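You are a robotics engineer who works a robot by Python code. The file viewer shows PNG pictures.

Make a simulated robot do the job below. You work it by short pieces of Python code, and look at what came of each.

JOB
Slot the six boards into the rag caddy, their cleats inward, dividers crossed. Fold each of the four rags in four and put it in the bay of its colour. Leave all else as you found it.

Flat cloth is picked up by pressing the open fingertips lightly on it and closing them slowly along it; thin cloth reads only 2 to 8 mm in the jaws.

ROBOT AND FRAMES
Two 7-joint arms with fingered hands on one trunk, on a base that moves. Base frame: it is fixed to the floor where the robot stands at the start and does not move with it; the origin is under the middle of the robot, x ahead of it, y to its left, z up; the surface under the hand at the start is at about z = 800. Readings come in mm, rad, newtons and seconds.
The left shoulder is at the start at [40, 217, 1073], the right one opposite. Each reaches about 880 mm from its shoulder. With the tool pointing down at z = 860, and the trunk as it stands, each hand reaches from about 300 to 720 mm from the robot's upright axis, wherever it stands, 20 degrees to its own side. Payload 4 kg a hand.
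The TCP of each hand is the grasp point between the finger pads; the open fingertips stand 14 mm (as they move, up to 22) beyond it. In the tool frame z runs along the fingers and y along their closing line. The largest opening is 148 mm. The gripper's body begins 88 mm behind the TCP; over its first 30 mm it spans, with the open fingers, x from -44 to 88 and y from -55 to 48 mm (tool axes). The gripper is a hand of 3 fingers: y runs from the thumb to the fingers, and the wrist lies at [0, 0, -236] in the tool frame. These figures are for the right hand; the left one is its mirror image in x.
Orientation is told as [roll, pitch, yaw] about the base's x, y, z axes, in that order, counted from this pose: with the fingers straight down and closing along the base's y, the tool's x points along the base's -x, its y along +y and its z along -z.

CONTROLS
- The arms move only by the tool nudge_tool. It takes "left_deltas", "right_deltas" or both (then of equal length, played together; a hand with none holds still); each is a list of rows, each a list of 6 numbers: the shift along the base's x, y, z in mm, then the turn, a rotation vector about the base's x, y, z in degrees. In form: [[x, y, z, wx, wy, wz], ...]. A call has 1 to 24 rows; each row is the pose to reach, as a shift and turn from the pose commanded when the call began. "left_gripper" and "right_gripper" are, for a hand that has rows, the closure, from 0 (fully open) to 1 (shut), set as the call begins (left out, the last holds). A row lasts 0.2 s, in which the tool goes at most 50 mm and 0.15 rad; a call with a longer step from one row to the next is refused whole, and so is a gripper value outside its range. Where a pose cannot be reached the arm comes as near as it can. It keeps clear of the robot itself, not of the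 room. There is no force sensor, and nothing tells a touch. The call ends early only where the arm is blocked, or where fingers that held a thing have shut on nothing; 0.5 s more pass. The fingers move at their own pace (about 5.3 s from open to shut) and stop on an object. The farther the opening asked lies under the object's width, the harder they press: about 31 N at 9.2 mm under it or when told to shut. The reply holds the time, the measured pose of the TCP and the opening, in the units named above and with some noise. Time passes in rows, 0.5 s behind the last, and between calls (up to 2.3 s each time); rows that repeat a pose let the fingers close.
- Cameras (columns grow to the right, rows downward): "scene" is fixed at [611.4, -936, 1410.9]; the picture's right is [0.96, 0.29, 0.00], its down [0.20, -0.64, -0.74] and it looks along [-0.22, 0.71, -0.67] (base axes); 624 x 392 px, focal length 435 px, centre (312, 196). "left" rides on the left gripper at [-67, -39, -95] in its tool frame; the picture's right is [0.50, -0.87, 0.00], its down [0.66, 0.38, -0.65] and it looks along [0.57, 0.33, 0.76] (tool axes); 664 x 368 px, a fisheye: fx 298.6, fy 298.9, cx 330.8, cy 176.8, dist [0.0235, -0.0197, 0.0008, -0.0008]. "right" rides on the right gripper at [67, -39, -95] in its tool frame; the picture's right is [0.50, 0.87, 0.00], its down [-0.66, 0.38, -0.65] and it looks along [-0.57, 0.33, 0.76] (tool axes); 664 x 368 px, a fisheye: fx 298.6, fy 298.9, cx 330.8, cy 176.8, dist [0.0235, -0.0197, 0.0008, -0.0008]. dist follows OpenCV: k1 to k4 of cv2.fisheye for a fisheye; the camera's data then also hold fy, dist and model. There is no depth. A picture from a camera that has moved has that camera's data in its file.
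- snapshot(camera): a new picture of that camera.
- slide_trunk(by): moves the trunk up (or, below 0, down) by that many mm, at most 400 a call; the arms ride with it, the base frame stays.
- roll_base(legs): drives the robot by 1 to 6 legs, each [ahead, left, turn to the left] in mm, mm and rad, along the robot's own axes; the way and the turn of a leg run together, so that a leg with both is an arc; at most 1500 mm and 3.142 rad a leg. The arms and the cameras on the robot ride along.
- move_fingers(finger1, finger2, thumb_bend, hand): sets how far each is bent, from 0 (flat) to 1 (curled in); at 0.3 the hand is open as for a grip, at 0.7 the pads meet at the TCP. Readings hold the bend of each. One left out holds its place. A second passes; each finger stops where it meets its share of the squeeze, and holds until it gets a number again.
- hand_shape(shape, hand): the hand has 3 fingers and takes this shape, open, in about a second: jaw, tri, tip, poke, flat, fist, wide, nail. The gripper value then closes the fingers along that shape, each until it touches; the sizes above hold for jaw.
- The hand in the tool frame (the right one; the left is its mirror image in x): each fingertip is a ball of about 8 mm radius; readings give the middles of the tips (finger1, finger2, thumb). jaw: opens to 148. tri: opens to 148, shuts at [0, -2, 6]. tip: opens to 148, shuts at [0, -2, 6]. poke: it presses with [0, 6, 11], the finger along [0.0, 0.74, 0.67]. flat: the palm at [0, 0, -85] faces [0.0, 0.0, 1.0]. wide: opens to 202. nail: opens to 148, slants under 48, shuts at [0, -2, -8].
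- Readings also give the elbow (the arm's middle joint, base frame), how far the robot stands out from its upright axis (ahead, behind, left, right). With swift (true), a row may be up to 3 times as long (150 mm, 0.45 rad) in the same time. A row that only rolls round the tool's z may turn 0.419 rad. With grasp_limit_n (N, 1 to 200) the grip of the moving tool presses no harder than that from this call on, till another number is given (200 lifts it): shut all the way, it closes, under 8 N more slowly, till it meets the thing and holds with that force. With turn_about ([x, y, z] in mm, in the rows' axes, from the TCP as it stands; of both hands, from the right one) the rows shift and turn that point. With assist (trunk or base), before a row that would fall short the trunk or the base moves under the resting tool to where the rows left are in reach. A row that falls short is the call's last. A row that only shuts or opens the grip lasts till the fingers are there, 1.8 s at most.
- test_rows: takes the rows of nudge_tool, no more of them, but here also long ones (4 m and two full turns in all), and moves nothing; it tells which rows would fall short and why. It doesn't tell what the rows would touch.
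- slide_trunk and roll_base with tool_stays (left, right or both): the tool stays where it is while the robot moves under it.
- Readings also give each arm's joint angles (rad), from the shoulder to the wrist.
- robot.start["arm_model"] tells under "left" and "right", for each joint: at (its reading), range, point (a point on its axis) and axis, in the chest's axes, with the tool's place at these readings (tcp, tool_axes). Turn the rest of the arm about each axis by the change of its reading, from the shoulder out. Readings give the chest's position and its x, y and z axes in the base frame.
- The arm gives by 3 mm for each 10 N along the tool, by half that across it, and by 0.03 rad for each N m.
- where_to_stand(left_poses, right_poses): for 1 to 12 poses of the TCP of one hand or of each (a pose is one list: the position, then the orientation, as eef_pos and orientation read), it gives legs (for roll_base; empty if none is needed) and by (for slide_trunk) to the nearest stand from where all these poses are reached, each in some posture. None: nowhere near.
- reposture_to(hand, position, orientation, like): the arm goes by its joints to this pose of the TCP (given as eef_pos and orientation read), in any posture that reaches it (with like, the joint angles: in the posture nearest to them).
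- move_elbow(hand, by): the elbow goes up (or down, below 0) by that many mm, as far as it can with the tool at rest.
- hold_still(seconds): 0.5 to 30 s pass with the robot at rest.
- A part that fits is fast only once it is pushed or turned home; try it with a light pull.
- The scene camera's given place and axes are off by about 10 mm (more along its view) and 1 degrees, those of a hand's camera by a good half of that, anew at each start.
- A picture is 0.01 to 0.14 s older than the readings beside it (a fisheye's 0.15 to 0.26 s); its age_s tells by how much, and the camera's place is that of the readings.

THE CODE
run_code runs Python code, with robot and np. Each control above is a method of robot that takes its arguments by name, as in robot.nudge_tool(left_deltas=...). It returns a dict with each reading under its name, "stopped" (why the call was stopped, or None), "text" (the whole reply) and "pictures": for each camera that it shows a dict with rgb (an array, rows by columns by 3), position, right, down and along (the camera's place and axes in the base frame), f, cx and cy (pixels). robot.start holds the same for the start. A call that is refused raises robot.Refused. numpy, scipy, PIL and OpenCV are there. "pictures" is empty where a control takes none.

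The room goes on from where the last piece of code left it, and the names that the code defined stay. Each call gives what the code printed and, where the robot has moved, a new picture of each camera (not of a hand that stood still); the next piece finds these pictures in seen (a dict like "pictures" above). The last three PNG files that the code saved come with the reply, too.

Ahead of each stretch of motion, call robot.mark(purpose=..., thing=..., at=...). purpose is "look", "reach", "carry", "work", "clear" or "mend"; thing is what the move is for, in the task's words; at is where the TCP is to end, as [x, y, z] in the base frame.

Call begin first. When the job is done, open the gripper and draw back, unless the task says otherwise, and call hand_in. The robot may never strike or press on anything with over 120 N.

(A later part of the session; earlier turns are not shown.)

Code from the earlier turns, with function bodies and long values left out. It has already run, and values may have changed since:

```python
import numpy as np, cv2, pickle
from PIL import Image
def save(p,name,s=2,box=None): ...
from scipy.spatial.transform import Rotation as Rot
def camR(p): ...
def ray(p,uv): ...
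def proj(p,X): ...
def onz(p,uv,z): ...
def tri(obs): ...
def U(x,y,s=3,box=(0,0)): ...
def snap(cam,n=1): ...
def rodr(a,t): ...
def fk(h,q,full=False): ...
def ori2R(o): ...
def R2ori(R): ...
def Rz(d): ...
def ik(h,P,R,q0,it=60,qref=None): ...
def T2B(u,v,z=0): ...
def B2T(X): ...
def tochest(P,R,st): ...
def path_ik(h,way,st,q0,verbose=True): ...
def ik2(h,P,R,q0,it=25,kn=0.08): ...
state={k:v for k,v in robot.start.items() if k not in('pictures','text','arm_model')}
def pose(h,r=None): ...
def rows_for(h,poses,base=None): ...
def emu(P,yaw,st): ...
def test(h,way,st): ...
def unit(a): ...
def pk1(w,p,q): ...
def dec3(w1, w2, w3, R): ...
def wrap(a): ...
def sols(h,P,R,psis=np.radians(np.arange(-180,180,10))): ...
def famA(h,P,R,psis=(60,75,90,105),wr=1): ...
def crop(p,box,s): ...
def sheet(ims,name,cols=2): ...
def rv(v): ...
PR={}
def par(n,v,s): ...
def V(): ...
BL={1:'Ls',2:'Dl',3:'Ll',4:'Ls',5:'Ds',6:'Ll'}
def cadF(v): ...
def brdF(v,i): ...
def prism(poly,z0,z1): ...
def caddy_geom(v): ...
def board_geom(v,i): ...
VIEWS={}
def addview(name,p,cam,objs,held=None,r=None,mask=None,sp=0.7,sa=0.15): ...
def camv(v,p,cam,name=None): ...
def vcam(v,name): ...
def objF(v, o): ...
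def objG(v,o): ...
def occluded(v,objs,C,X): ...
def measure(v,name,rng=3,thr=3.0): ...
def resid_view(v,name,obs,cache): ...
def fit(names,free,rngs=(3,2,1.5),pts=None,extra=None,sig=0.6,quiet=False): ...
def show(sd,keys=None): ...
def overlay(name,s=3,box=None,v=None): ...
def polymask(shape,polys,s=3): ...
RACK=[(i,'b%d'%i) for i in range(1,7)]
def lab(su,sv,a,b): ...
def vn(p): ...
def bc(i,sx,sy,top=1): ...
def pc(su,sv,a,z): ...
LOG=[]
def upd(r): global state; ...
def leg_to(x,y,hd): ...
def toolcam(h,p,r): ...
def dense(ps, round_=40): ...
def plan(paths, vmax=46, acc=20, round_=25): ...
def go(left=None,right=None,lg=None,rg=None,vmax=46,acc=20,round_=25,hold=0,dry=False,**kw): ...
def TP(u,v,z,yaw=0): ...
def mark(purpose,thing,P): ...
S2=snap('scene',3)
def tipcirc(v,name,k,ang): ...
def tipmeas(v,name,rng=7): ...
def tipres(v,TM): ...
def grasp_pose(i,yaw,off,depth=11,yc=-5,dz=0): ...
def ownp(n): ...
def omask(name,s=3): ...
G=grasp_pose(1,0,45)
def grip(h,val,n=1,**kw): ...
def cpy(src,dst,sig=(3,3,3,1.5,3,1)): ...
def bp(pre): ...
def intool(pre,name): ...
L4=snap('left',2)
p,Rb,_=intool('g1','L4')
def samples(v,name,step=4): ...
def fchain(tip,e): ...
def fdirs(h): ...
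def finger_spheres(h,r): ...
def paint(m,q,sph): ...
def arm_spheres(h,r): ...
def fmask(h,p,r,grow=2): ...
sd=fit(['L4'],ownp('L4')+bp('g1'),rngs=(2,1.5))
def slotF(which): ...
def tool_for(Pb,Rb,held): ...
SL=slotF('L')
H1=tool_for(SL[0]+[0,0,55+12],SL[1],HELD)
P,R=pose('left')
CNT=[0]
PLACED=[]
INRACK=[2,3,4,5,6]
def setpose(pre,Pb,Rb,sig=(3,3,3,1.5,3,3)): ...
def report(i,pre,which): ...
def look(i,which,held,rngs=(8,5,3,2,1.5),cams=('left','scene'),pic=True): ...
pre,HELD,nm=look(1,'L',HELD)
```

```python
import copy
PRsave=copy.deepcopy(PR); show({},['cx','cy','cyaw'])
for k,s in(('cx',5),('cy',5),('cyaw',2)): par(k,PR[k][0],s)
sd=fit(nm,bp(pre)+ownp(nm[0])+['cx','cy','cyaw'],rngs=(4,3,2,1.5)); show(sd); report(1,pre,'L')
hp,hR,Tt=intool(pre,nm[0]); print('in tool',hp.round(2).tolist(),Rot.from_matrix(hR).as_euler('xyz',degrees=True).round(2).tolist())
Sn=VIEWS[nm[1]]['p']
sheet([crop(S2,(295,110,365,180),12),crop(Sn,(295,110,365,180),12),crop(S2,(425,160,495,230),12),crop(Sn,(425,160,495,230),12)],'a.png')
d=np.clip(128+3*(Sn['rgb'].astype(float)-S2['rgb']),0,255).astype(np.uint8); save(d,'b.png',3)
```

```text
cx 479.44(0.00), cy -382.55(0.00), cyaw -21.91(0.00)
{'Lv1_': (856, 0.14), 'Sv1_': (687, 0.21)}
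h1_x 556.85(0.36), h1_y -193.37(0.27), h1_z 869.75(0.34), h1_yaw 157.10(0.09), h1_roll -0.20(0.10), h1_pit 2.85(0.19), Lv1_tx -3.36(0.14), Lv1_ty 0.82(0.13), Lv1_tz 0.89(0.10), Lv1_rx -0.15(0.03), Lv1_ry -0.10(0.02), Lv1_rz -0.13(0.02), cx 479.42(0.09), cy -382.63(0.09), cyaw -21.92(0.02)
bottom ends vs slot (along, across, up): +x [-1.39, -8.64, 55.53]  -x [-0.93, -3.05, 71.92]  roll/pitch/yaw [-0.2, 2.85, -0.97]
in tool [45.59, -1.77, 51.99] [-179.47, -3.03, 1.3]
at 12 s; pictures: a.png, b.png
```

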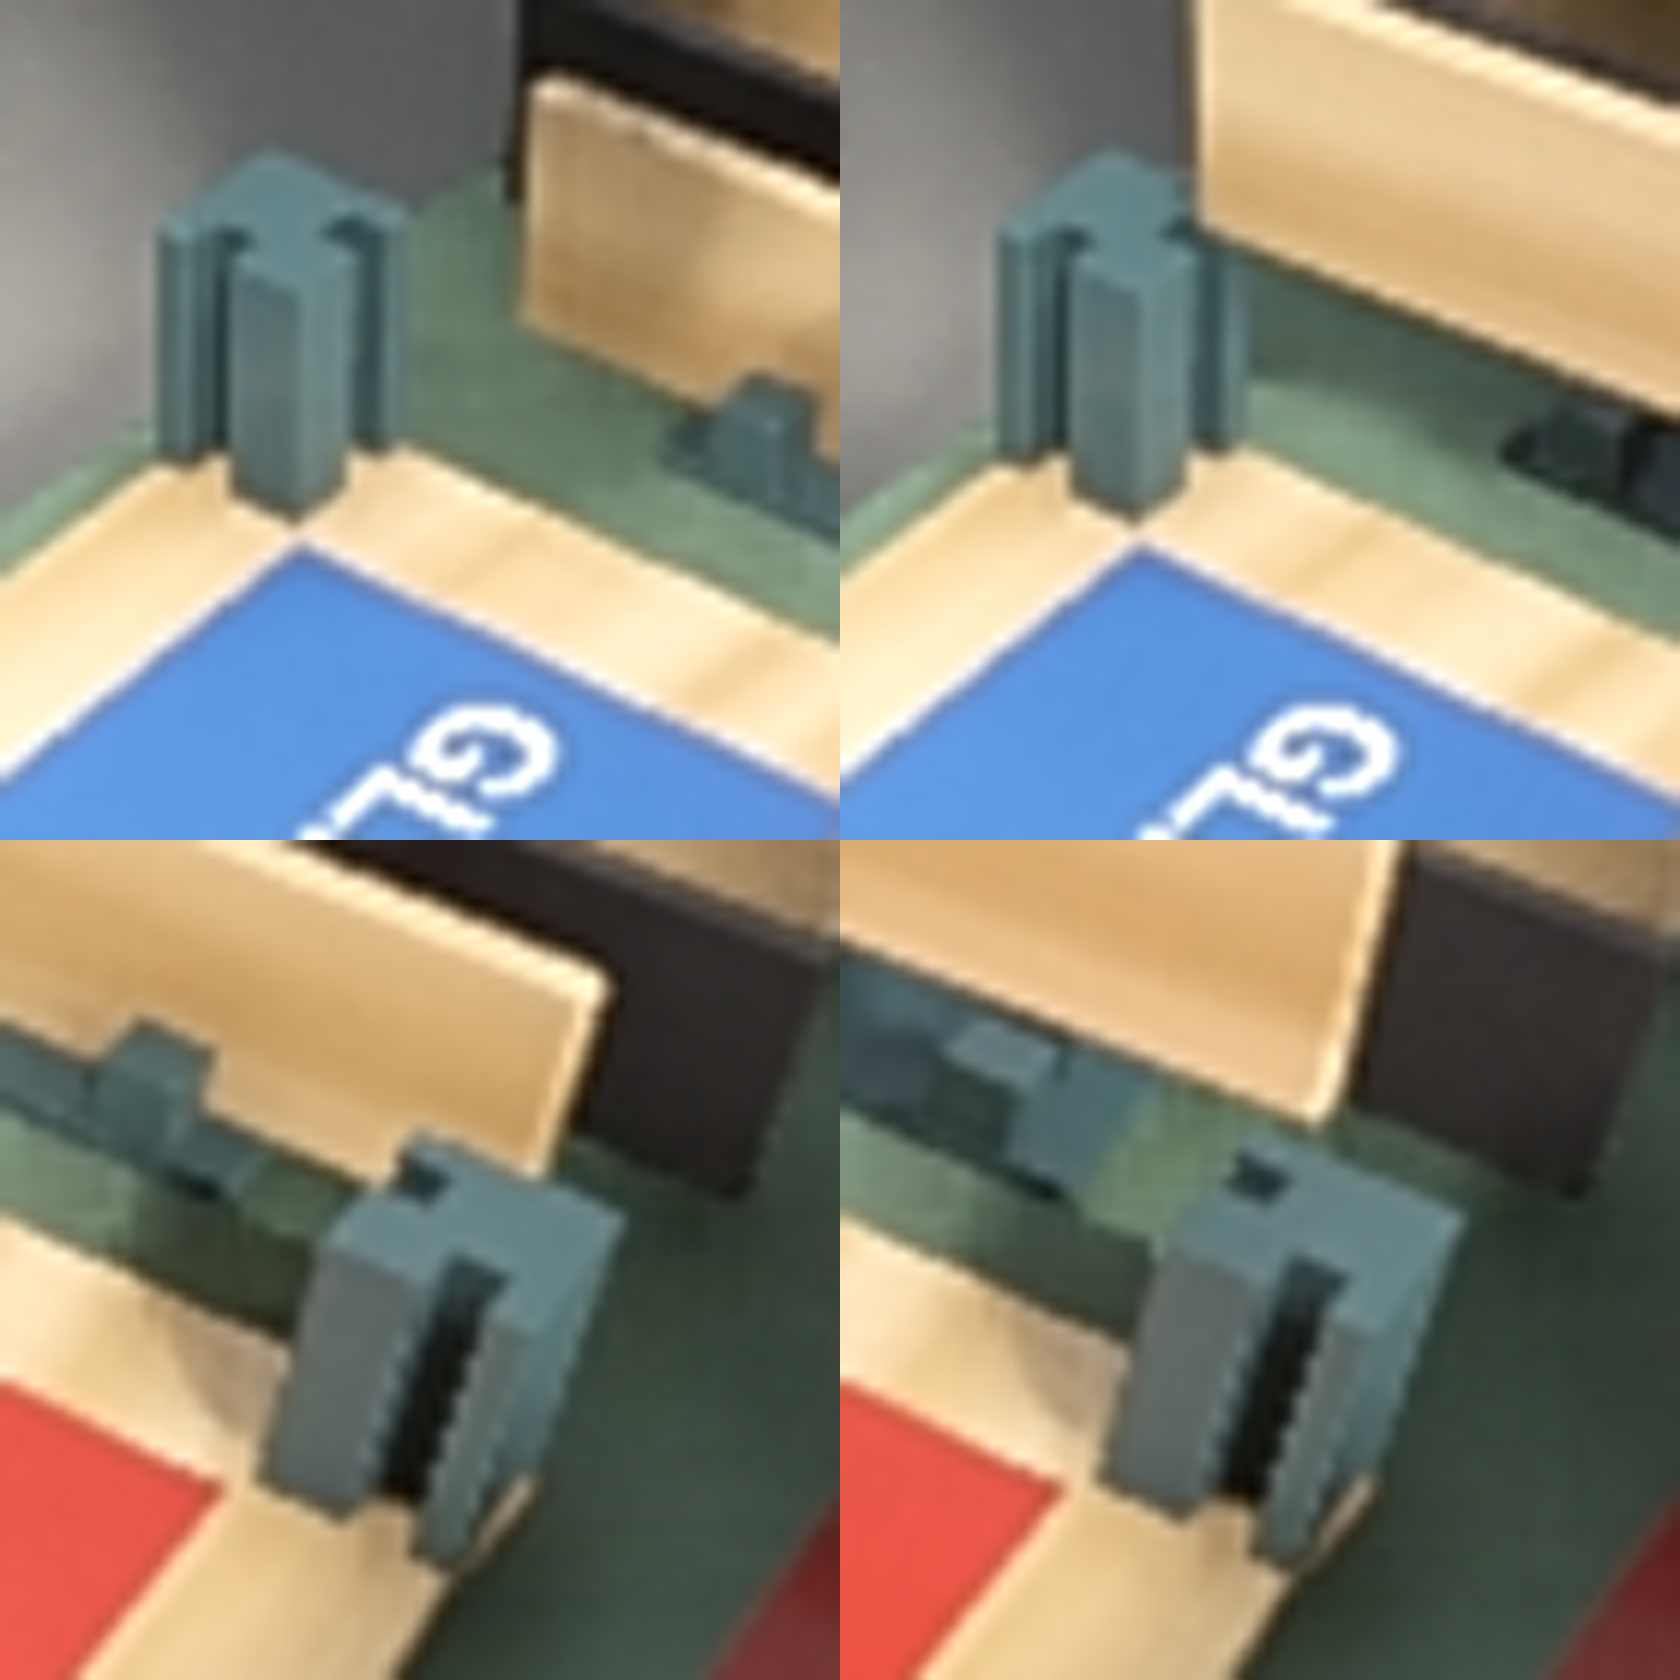

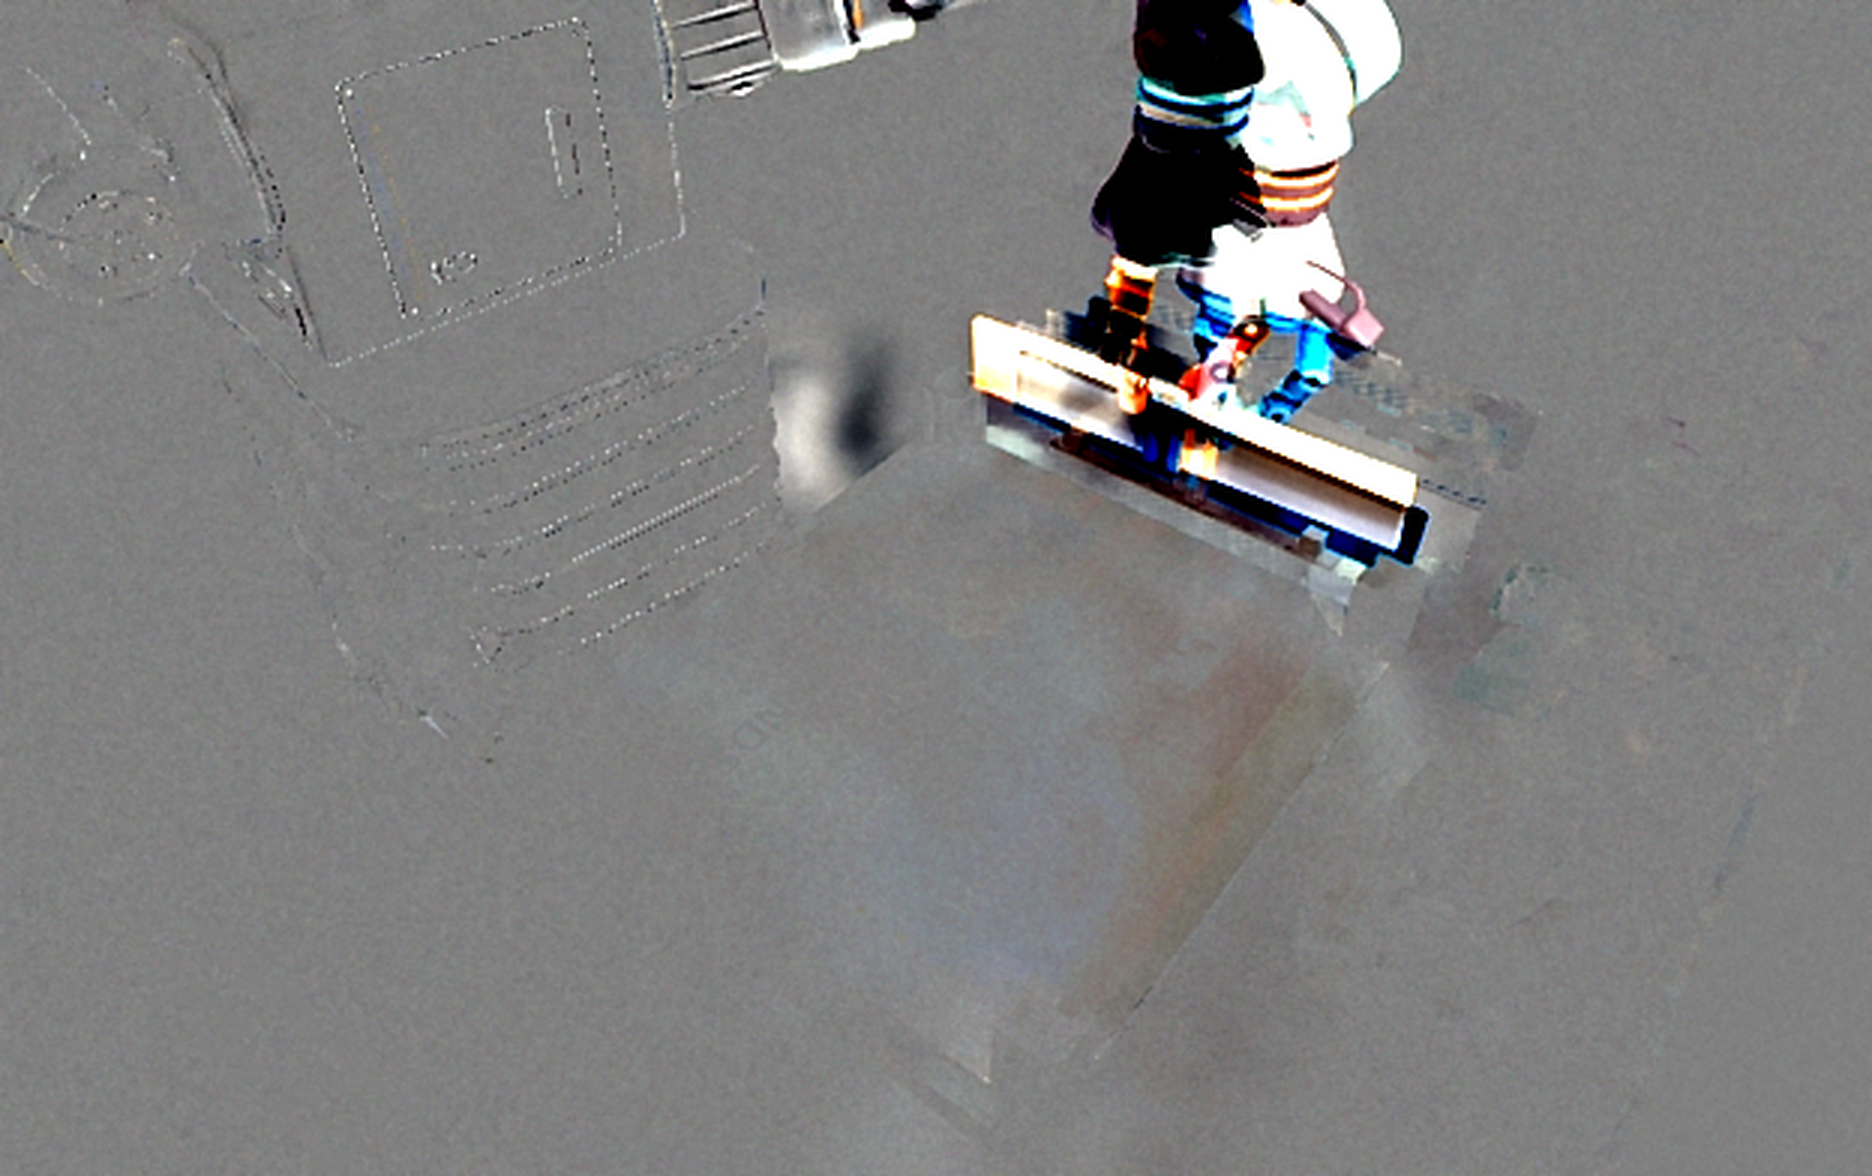

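```python
p=snap('left',1); o=VIEWS[nm[0]]['p']; print(p['position'],o['position'],p['age_s'],seen['left']['position'] if 'left' in seen else None)
print(np.abs(p['rgb'].astype(float)-o['rgb']).mean())
PR.update({k:PRsave[k] for k in('cx','cy','cyaw')})
r=upd(robot.hold_still(seconds=0.5)); print(state['time'],B2T(state['left_eef_pos']),state['left_orientation'],LOG[-2]['time'],B2T(LOG[-2]['left_eef_pos']))
pre,HELD,nm=look(1,'L',HELD)
```

```text
[ 645.9 -274.3 1014.8] [ 645.9 -274.3 1014.8] 0.226 [ 645.9 -274.3 1014.8]
13.157674174960713
12.2 [633.9  28.6 921.6] [0.007, 0.0, -0.379] 11.7 [633.9  28.6 921.5]
{'Lv2_': (854, 0.11), 'Sv2_': (693, 0.17)}
h2_x 557.37(0.30), h2_y -198.30(0.22), h2_z 871.78(0.24), h2_yaw 156.93(0.07), h2_roll -0.71(0.09), h2_pit 3.11(0.14), Lv2_tx 0.26(0.12), Lv2_ty -0.16(0.11), Lv2_tz -0.08(0.07), Lv2_rx -0.08(0.03), Lv2_ry -0.04(0.02), Lv2_rz -0.07(0.02)
in tool [42.83, -2.04, 49.9] [179.8, -3.15, 1.36] tips [[-5.8, 4.8, 3.8], [3.0, 5.1, 4.3], [-0.4, -12.7, 5.1]]
bottom ends vs slot (along, across, up): +x [-3.83, -4.71, 56.81]  -x [-3.28, 1.95, 74.69]  roll/pitch/yaw [-0.71, 3.11, -1.16]
at 12 s; pictures: scene, a.png, b.png
```

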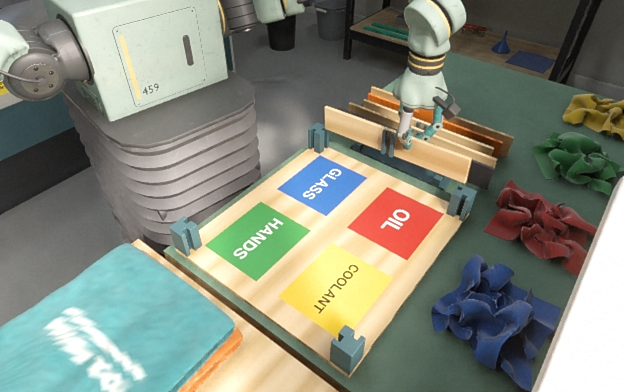

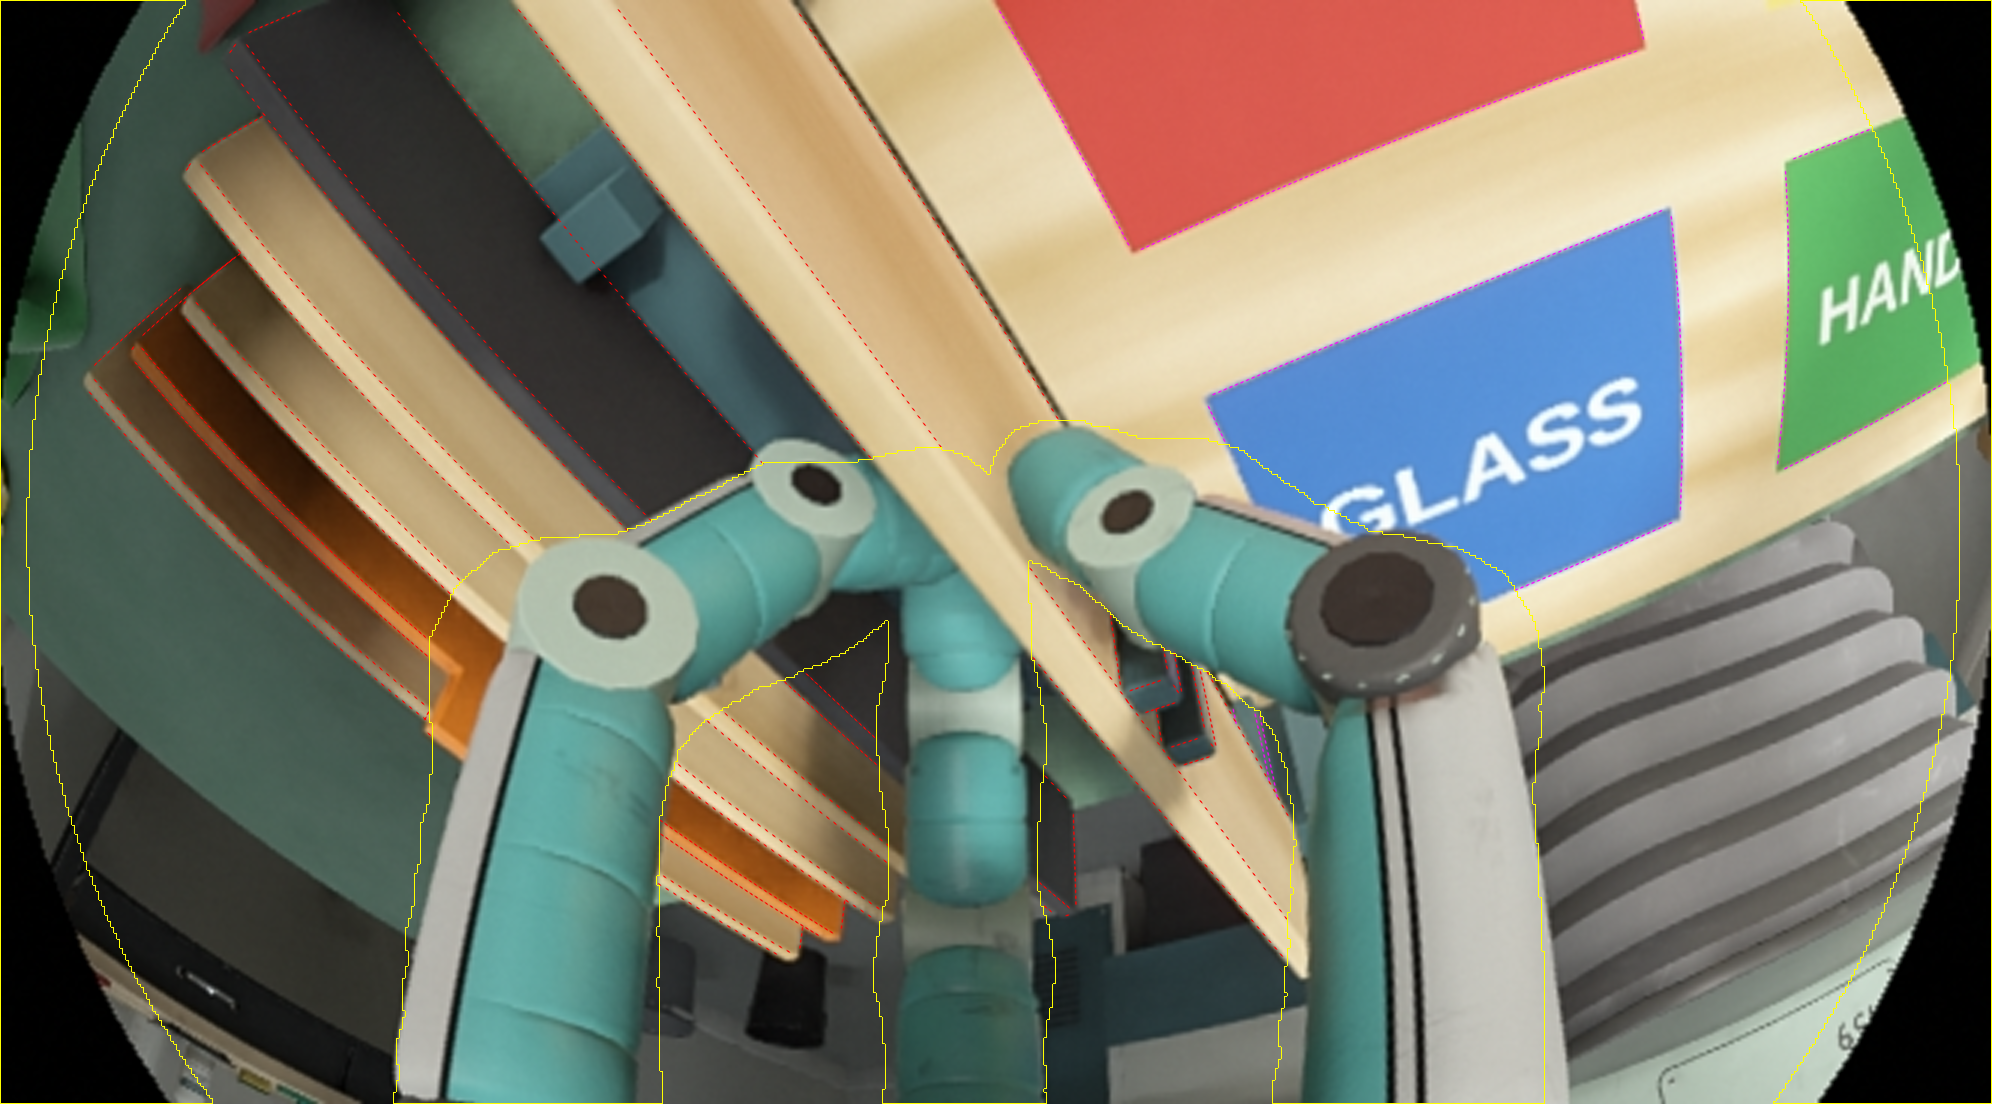

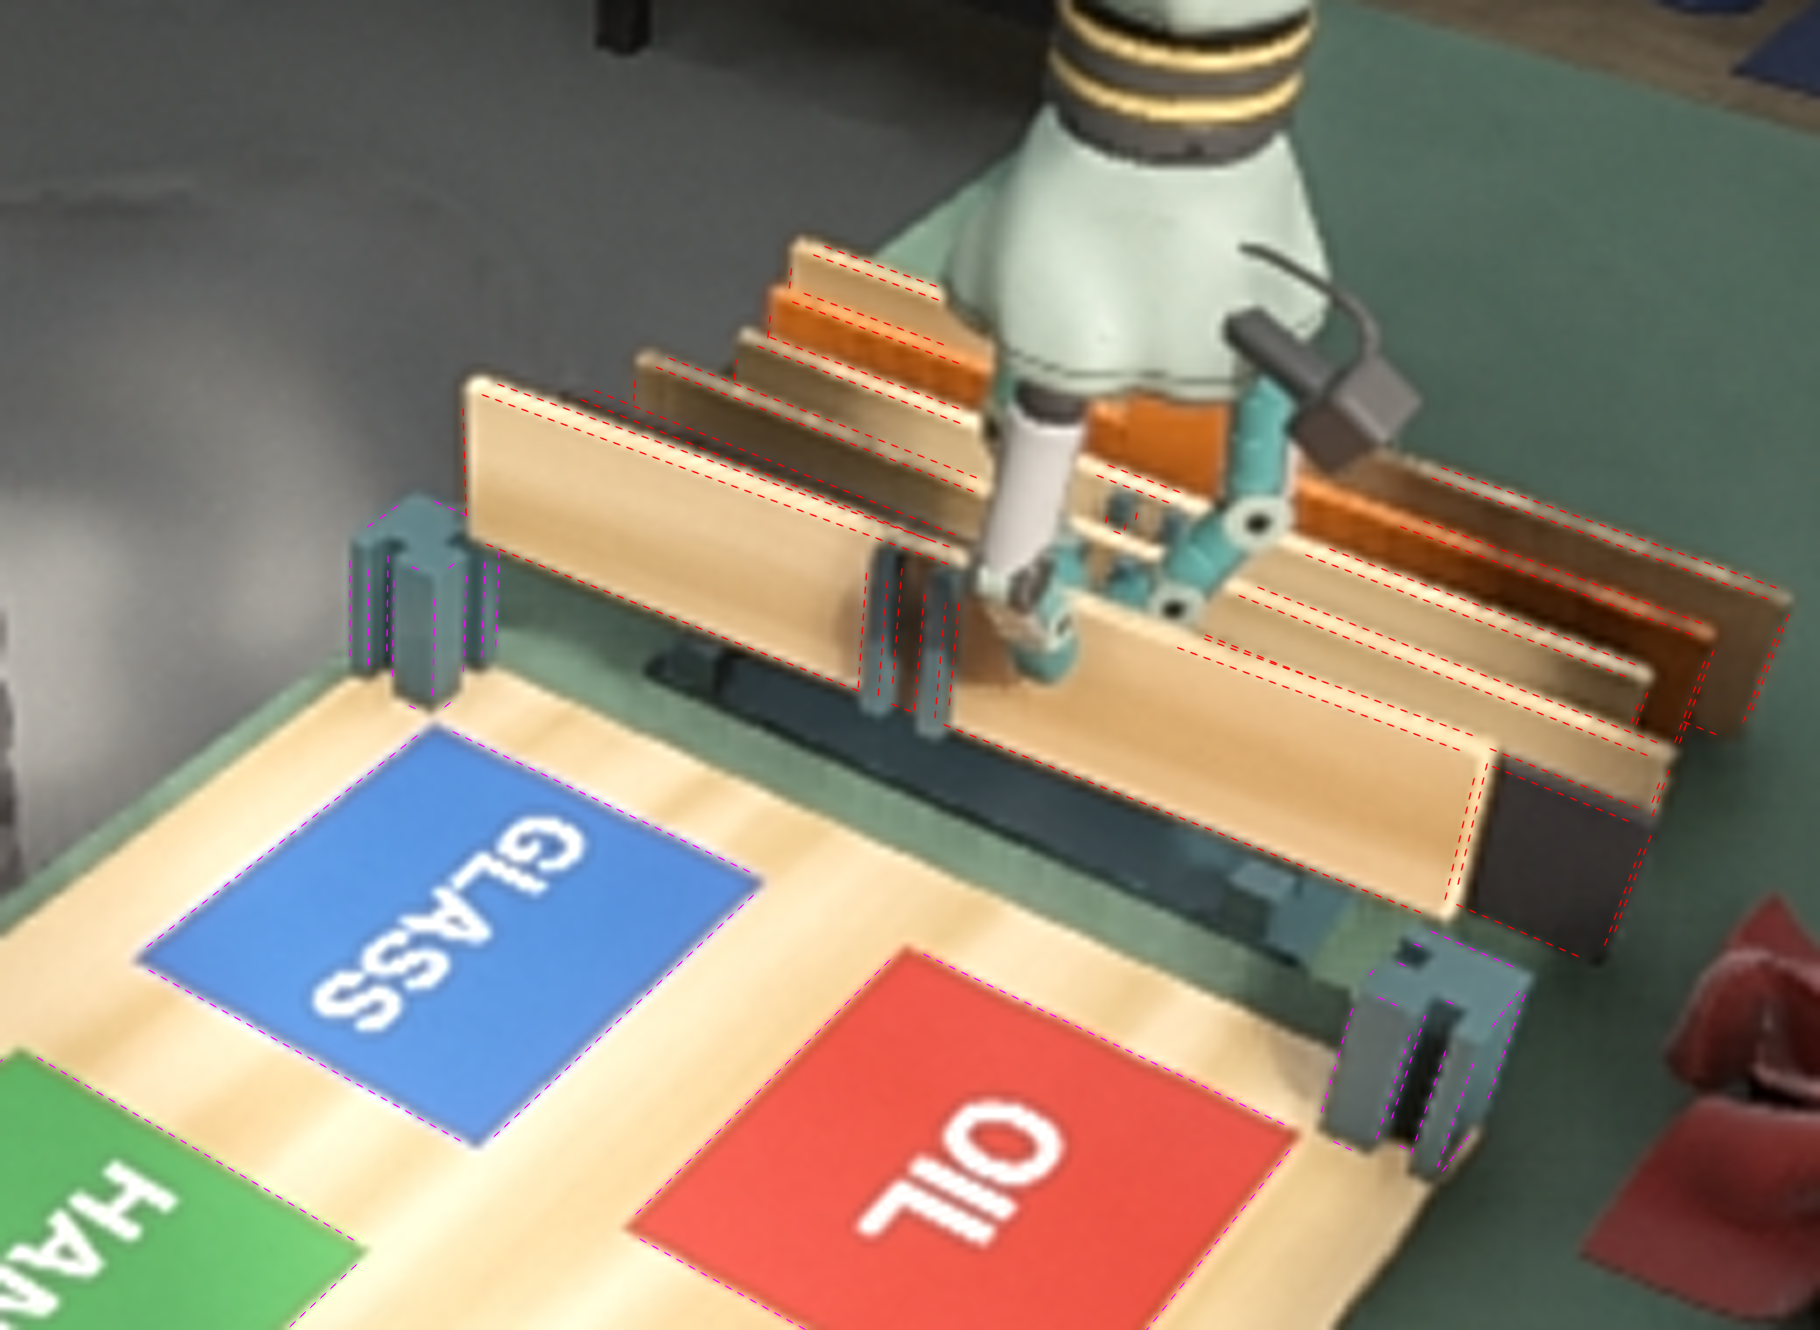

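```python
def board_target(i,which,h,pit=0.0,al=0,ac=0,yaw=0):
    # h: height of the lower bottom corner over the caddy floor
    Ps,Rs=slotF(which); Lh=PR[BL[i]][0]/2; Rb=Rs@rv([0,0,yaw])@rv([0,pit,0])
    return Ps+Rs@[al,ac,h+Lh*abs(np.sin(np.radians(pit)))],Rb
def corr(pre,tgt,h='left'):
    Pb,Rb=objF(V(),(0,pre)); P,R=pose(h); D=tgt[1]@Rb.T
    return tgt[0]+D@(P-Pb),D@R
r=go(left=[corr(pre,board_target(1,'L',58,0.7))],acc=8,hold=1)
pre,HELD,nm=look(1,'L',HELD,rngs=(4,3,2,1.5))
```

```text
left rows 3 T [632.   28.4 913.6] err [-0.4 -0.1 -0.4] [0.38, -0.04, -0.11] gap 9.8 q [1.89, 0.84, -1.8, 1.68, -1.95, 1.92, -1.18]
{'Lv3_': (877, 0.12), 'Sv3_': (685, 0.18)}
h3_x 553.94(0.29), h3_y -197.55(0.24), h3_z 865.24(0.21), h3_yaw 157.92(0.08), h3_roll -0.22(0.14), h3_pit 0.61(0.14), Lv3_tx -0.49(0.12), Lv3_ty -0.56(0.10), Lv3_tz 0.11(0.07), Lv3_rx -0.06(0.03), Lv3_ry -0.02(0.02), Lv3_rz -0.04(0.02)
in tool [42.85, -1.85, 49.93] [179.9, -3.16, 1.41] tips [[-5.8, 4.8, 3.8], [3.0, 5.1, 4.3], [-0.4, -12.7, 5.1]]
bottom ends vs slot (along, across, up): +x [-0.1, -1.28, 57.46]  -x [-0.08, -0.31, 60.97]  roll/pitch/yaw [-0.22, 0.61, -0.17]
at 13 s; pictures: scene, left, a.png, b.png
```

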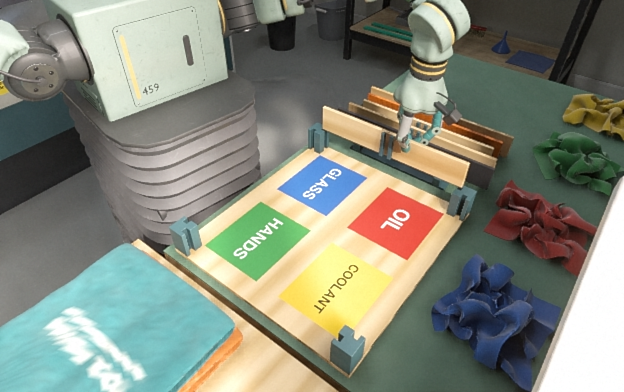

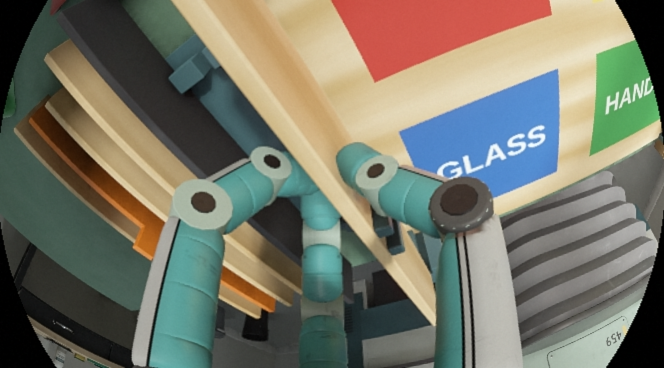

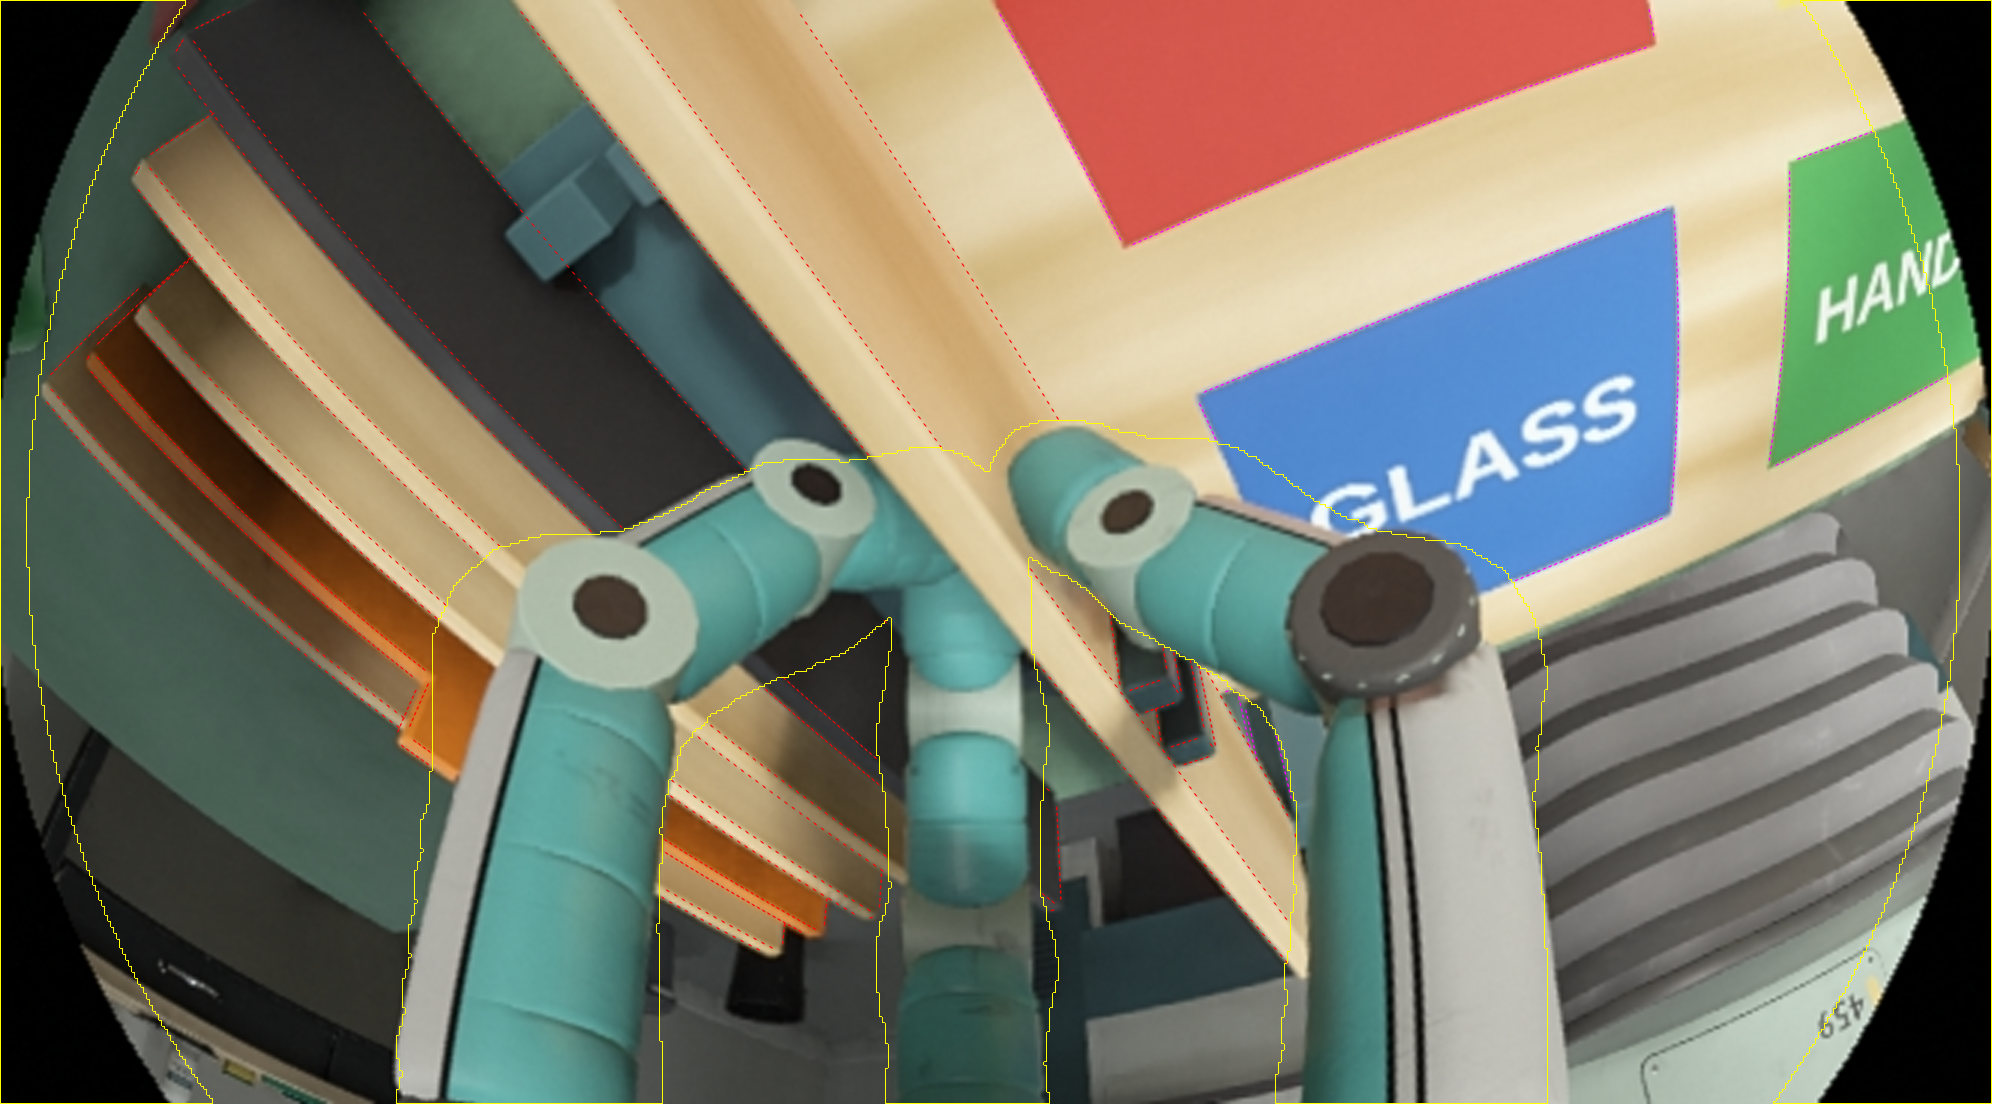

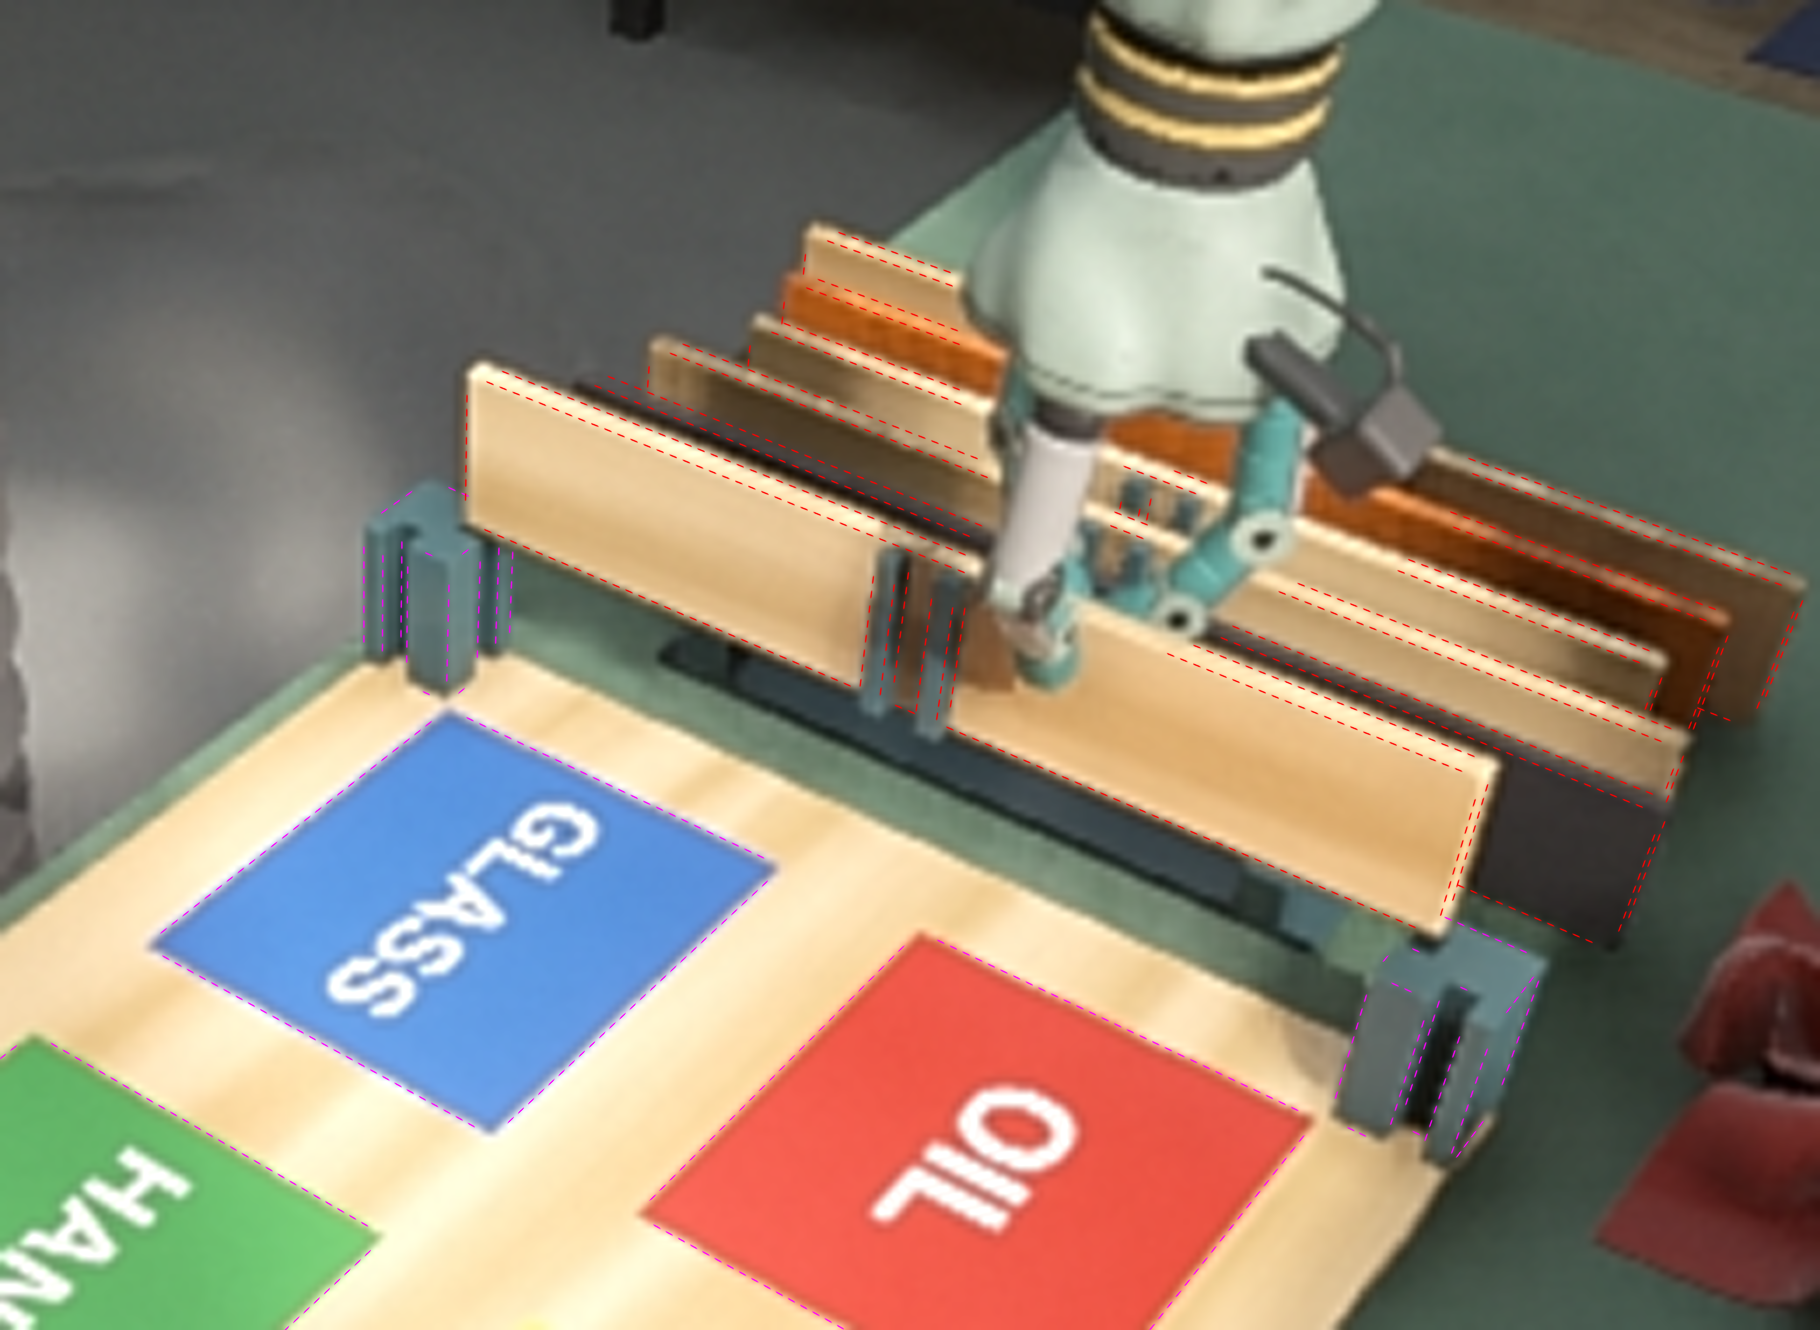

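```python
mark('work','first wall board into its slots',corr(pre,board_target(1,'L',0,0))[0])
r=go(left=[corr(pre,board_target(1,'L',56.5,0.6)),corr(pre,board_target(1,'L',43,0.4))],vmax=5,acc=2,round_=1,hold=1)
pre,HELD,nm=look(1,'L',HELD,rngs=(6,4,3,2,1.5))
```

```text
left rows 6 T [632.2  27.8 898.7] err [ 0.  -0.1  0.3] [-0.46, -0.05, -0.14] gap 9.8 q [1.85, 0.85, -1.8, 1.69, -1.95, 1.88, -1.16]
{'Lv4_': (886, 0.14), 'Sv4_': (666, 0.19)}
h4_x 552.80(0.35), h4_y -198.55(0.26), h4_z 850.57(0.24), h4_yaw 157.98(0.08), h4_roll 0.65(0.14), h4_pit 0.71(0.15), Lv4_tx -0.22(0.11), Lv4_ty 0.18(0.09), Lv4_tz -0.43(0.07), Lv4_rx -0.08(0.03), Lv4_ry -0.03(0.02), Lv4_rz -0.03(0.02)
in tool [43.34, -1.97, 50.69] [-179.84, -3.26, 1.37] tips [[-5.8, 4.8, 3.8], [3.0, 5.1, 4.3], [-0.4, -12.7, 5.1]]
bottom ends vs slot (along, across, up): +x [0.58, 0.22, 42.5]  -x [0.61, 0.89, 46.58]  roll/pitch/yaw [0.65, 0.71, -0.12]
at 15 s; pictures: scene, left, a.png, b.png
```

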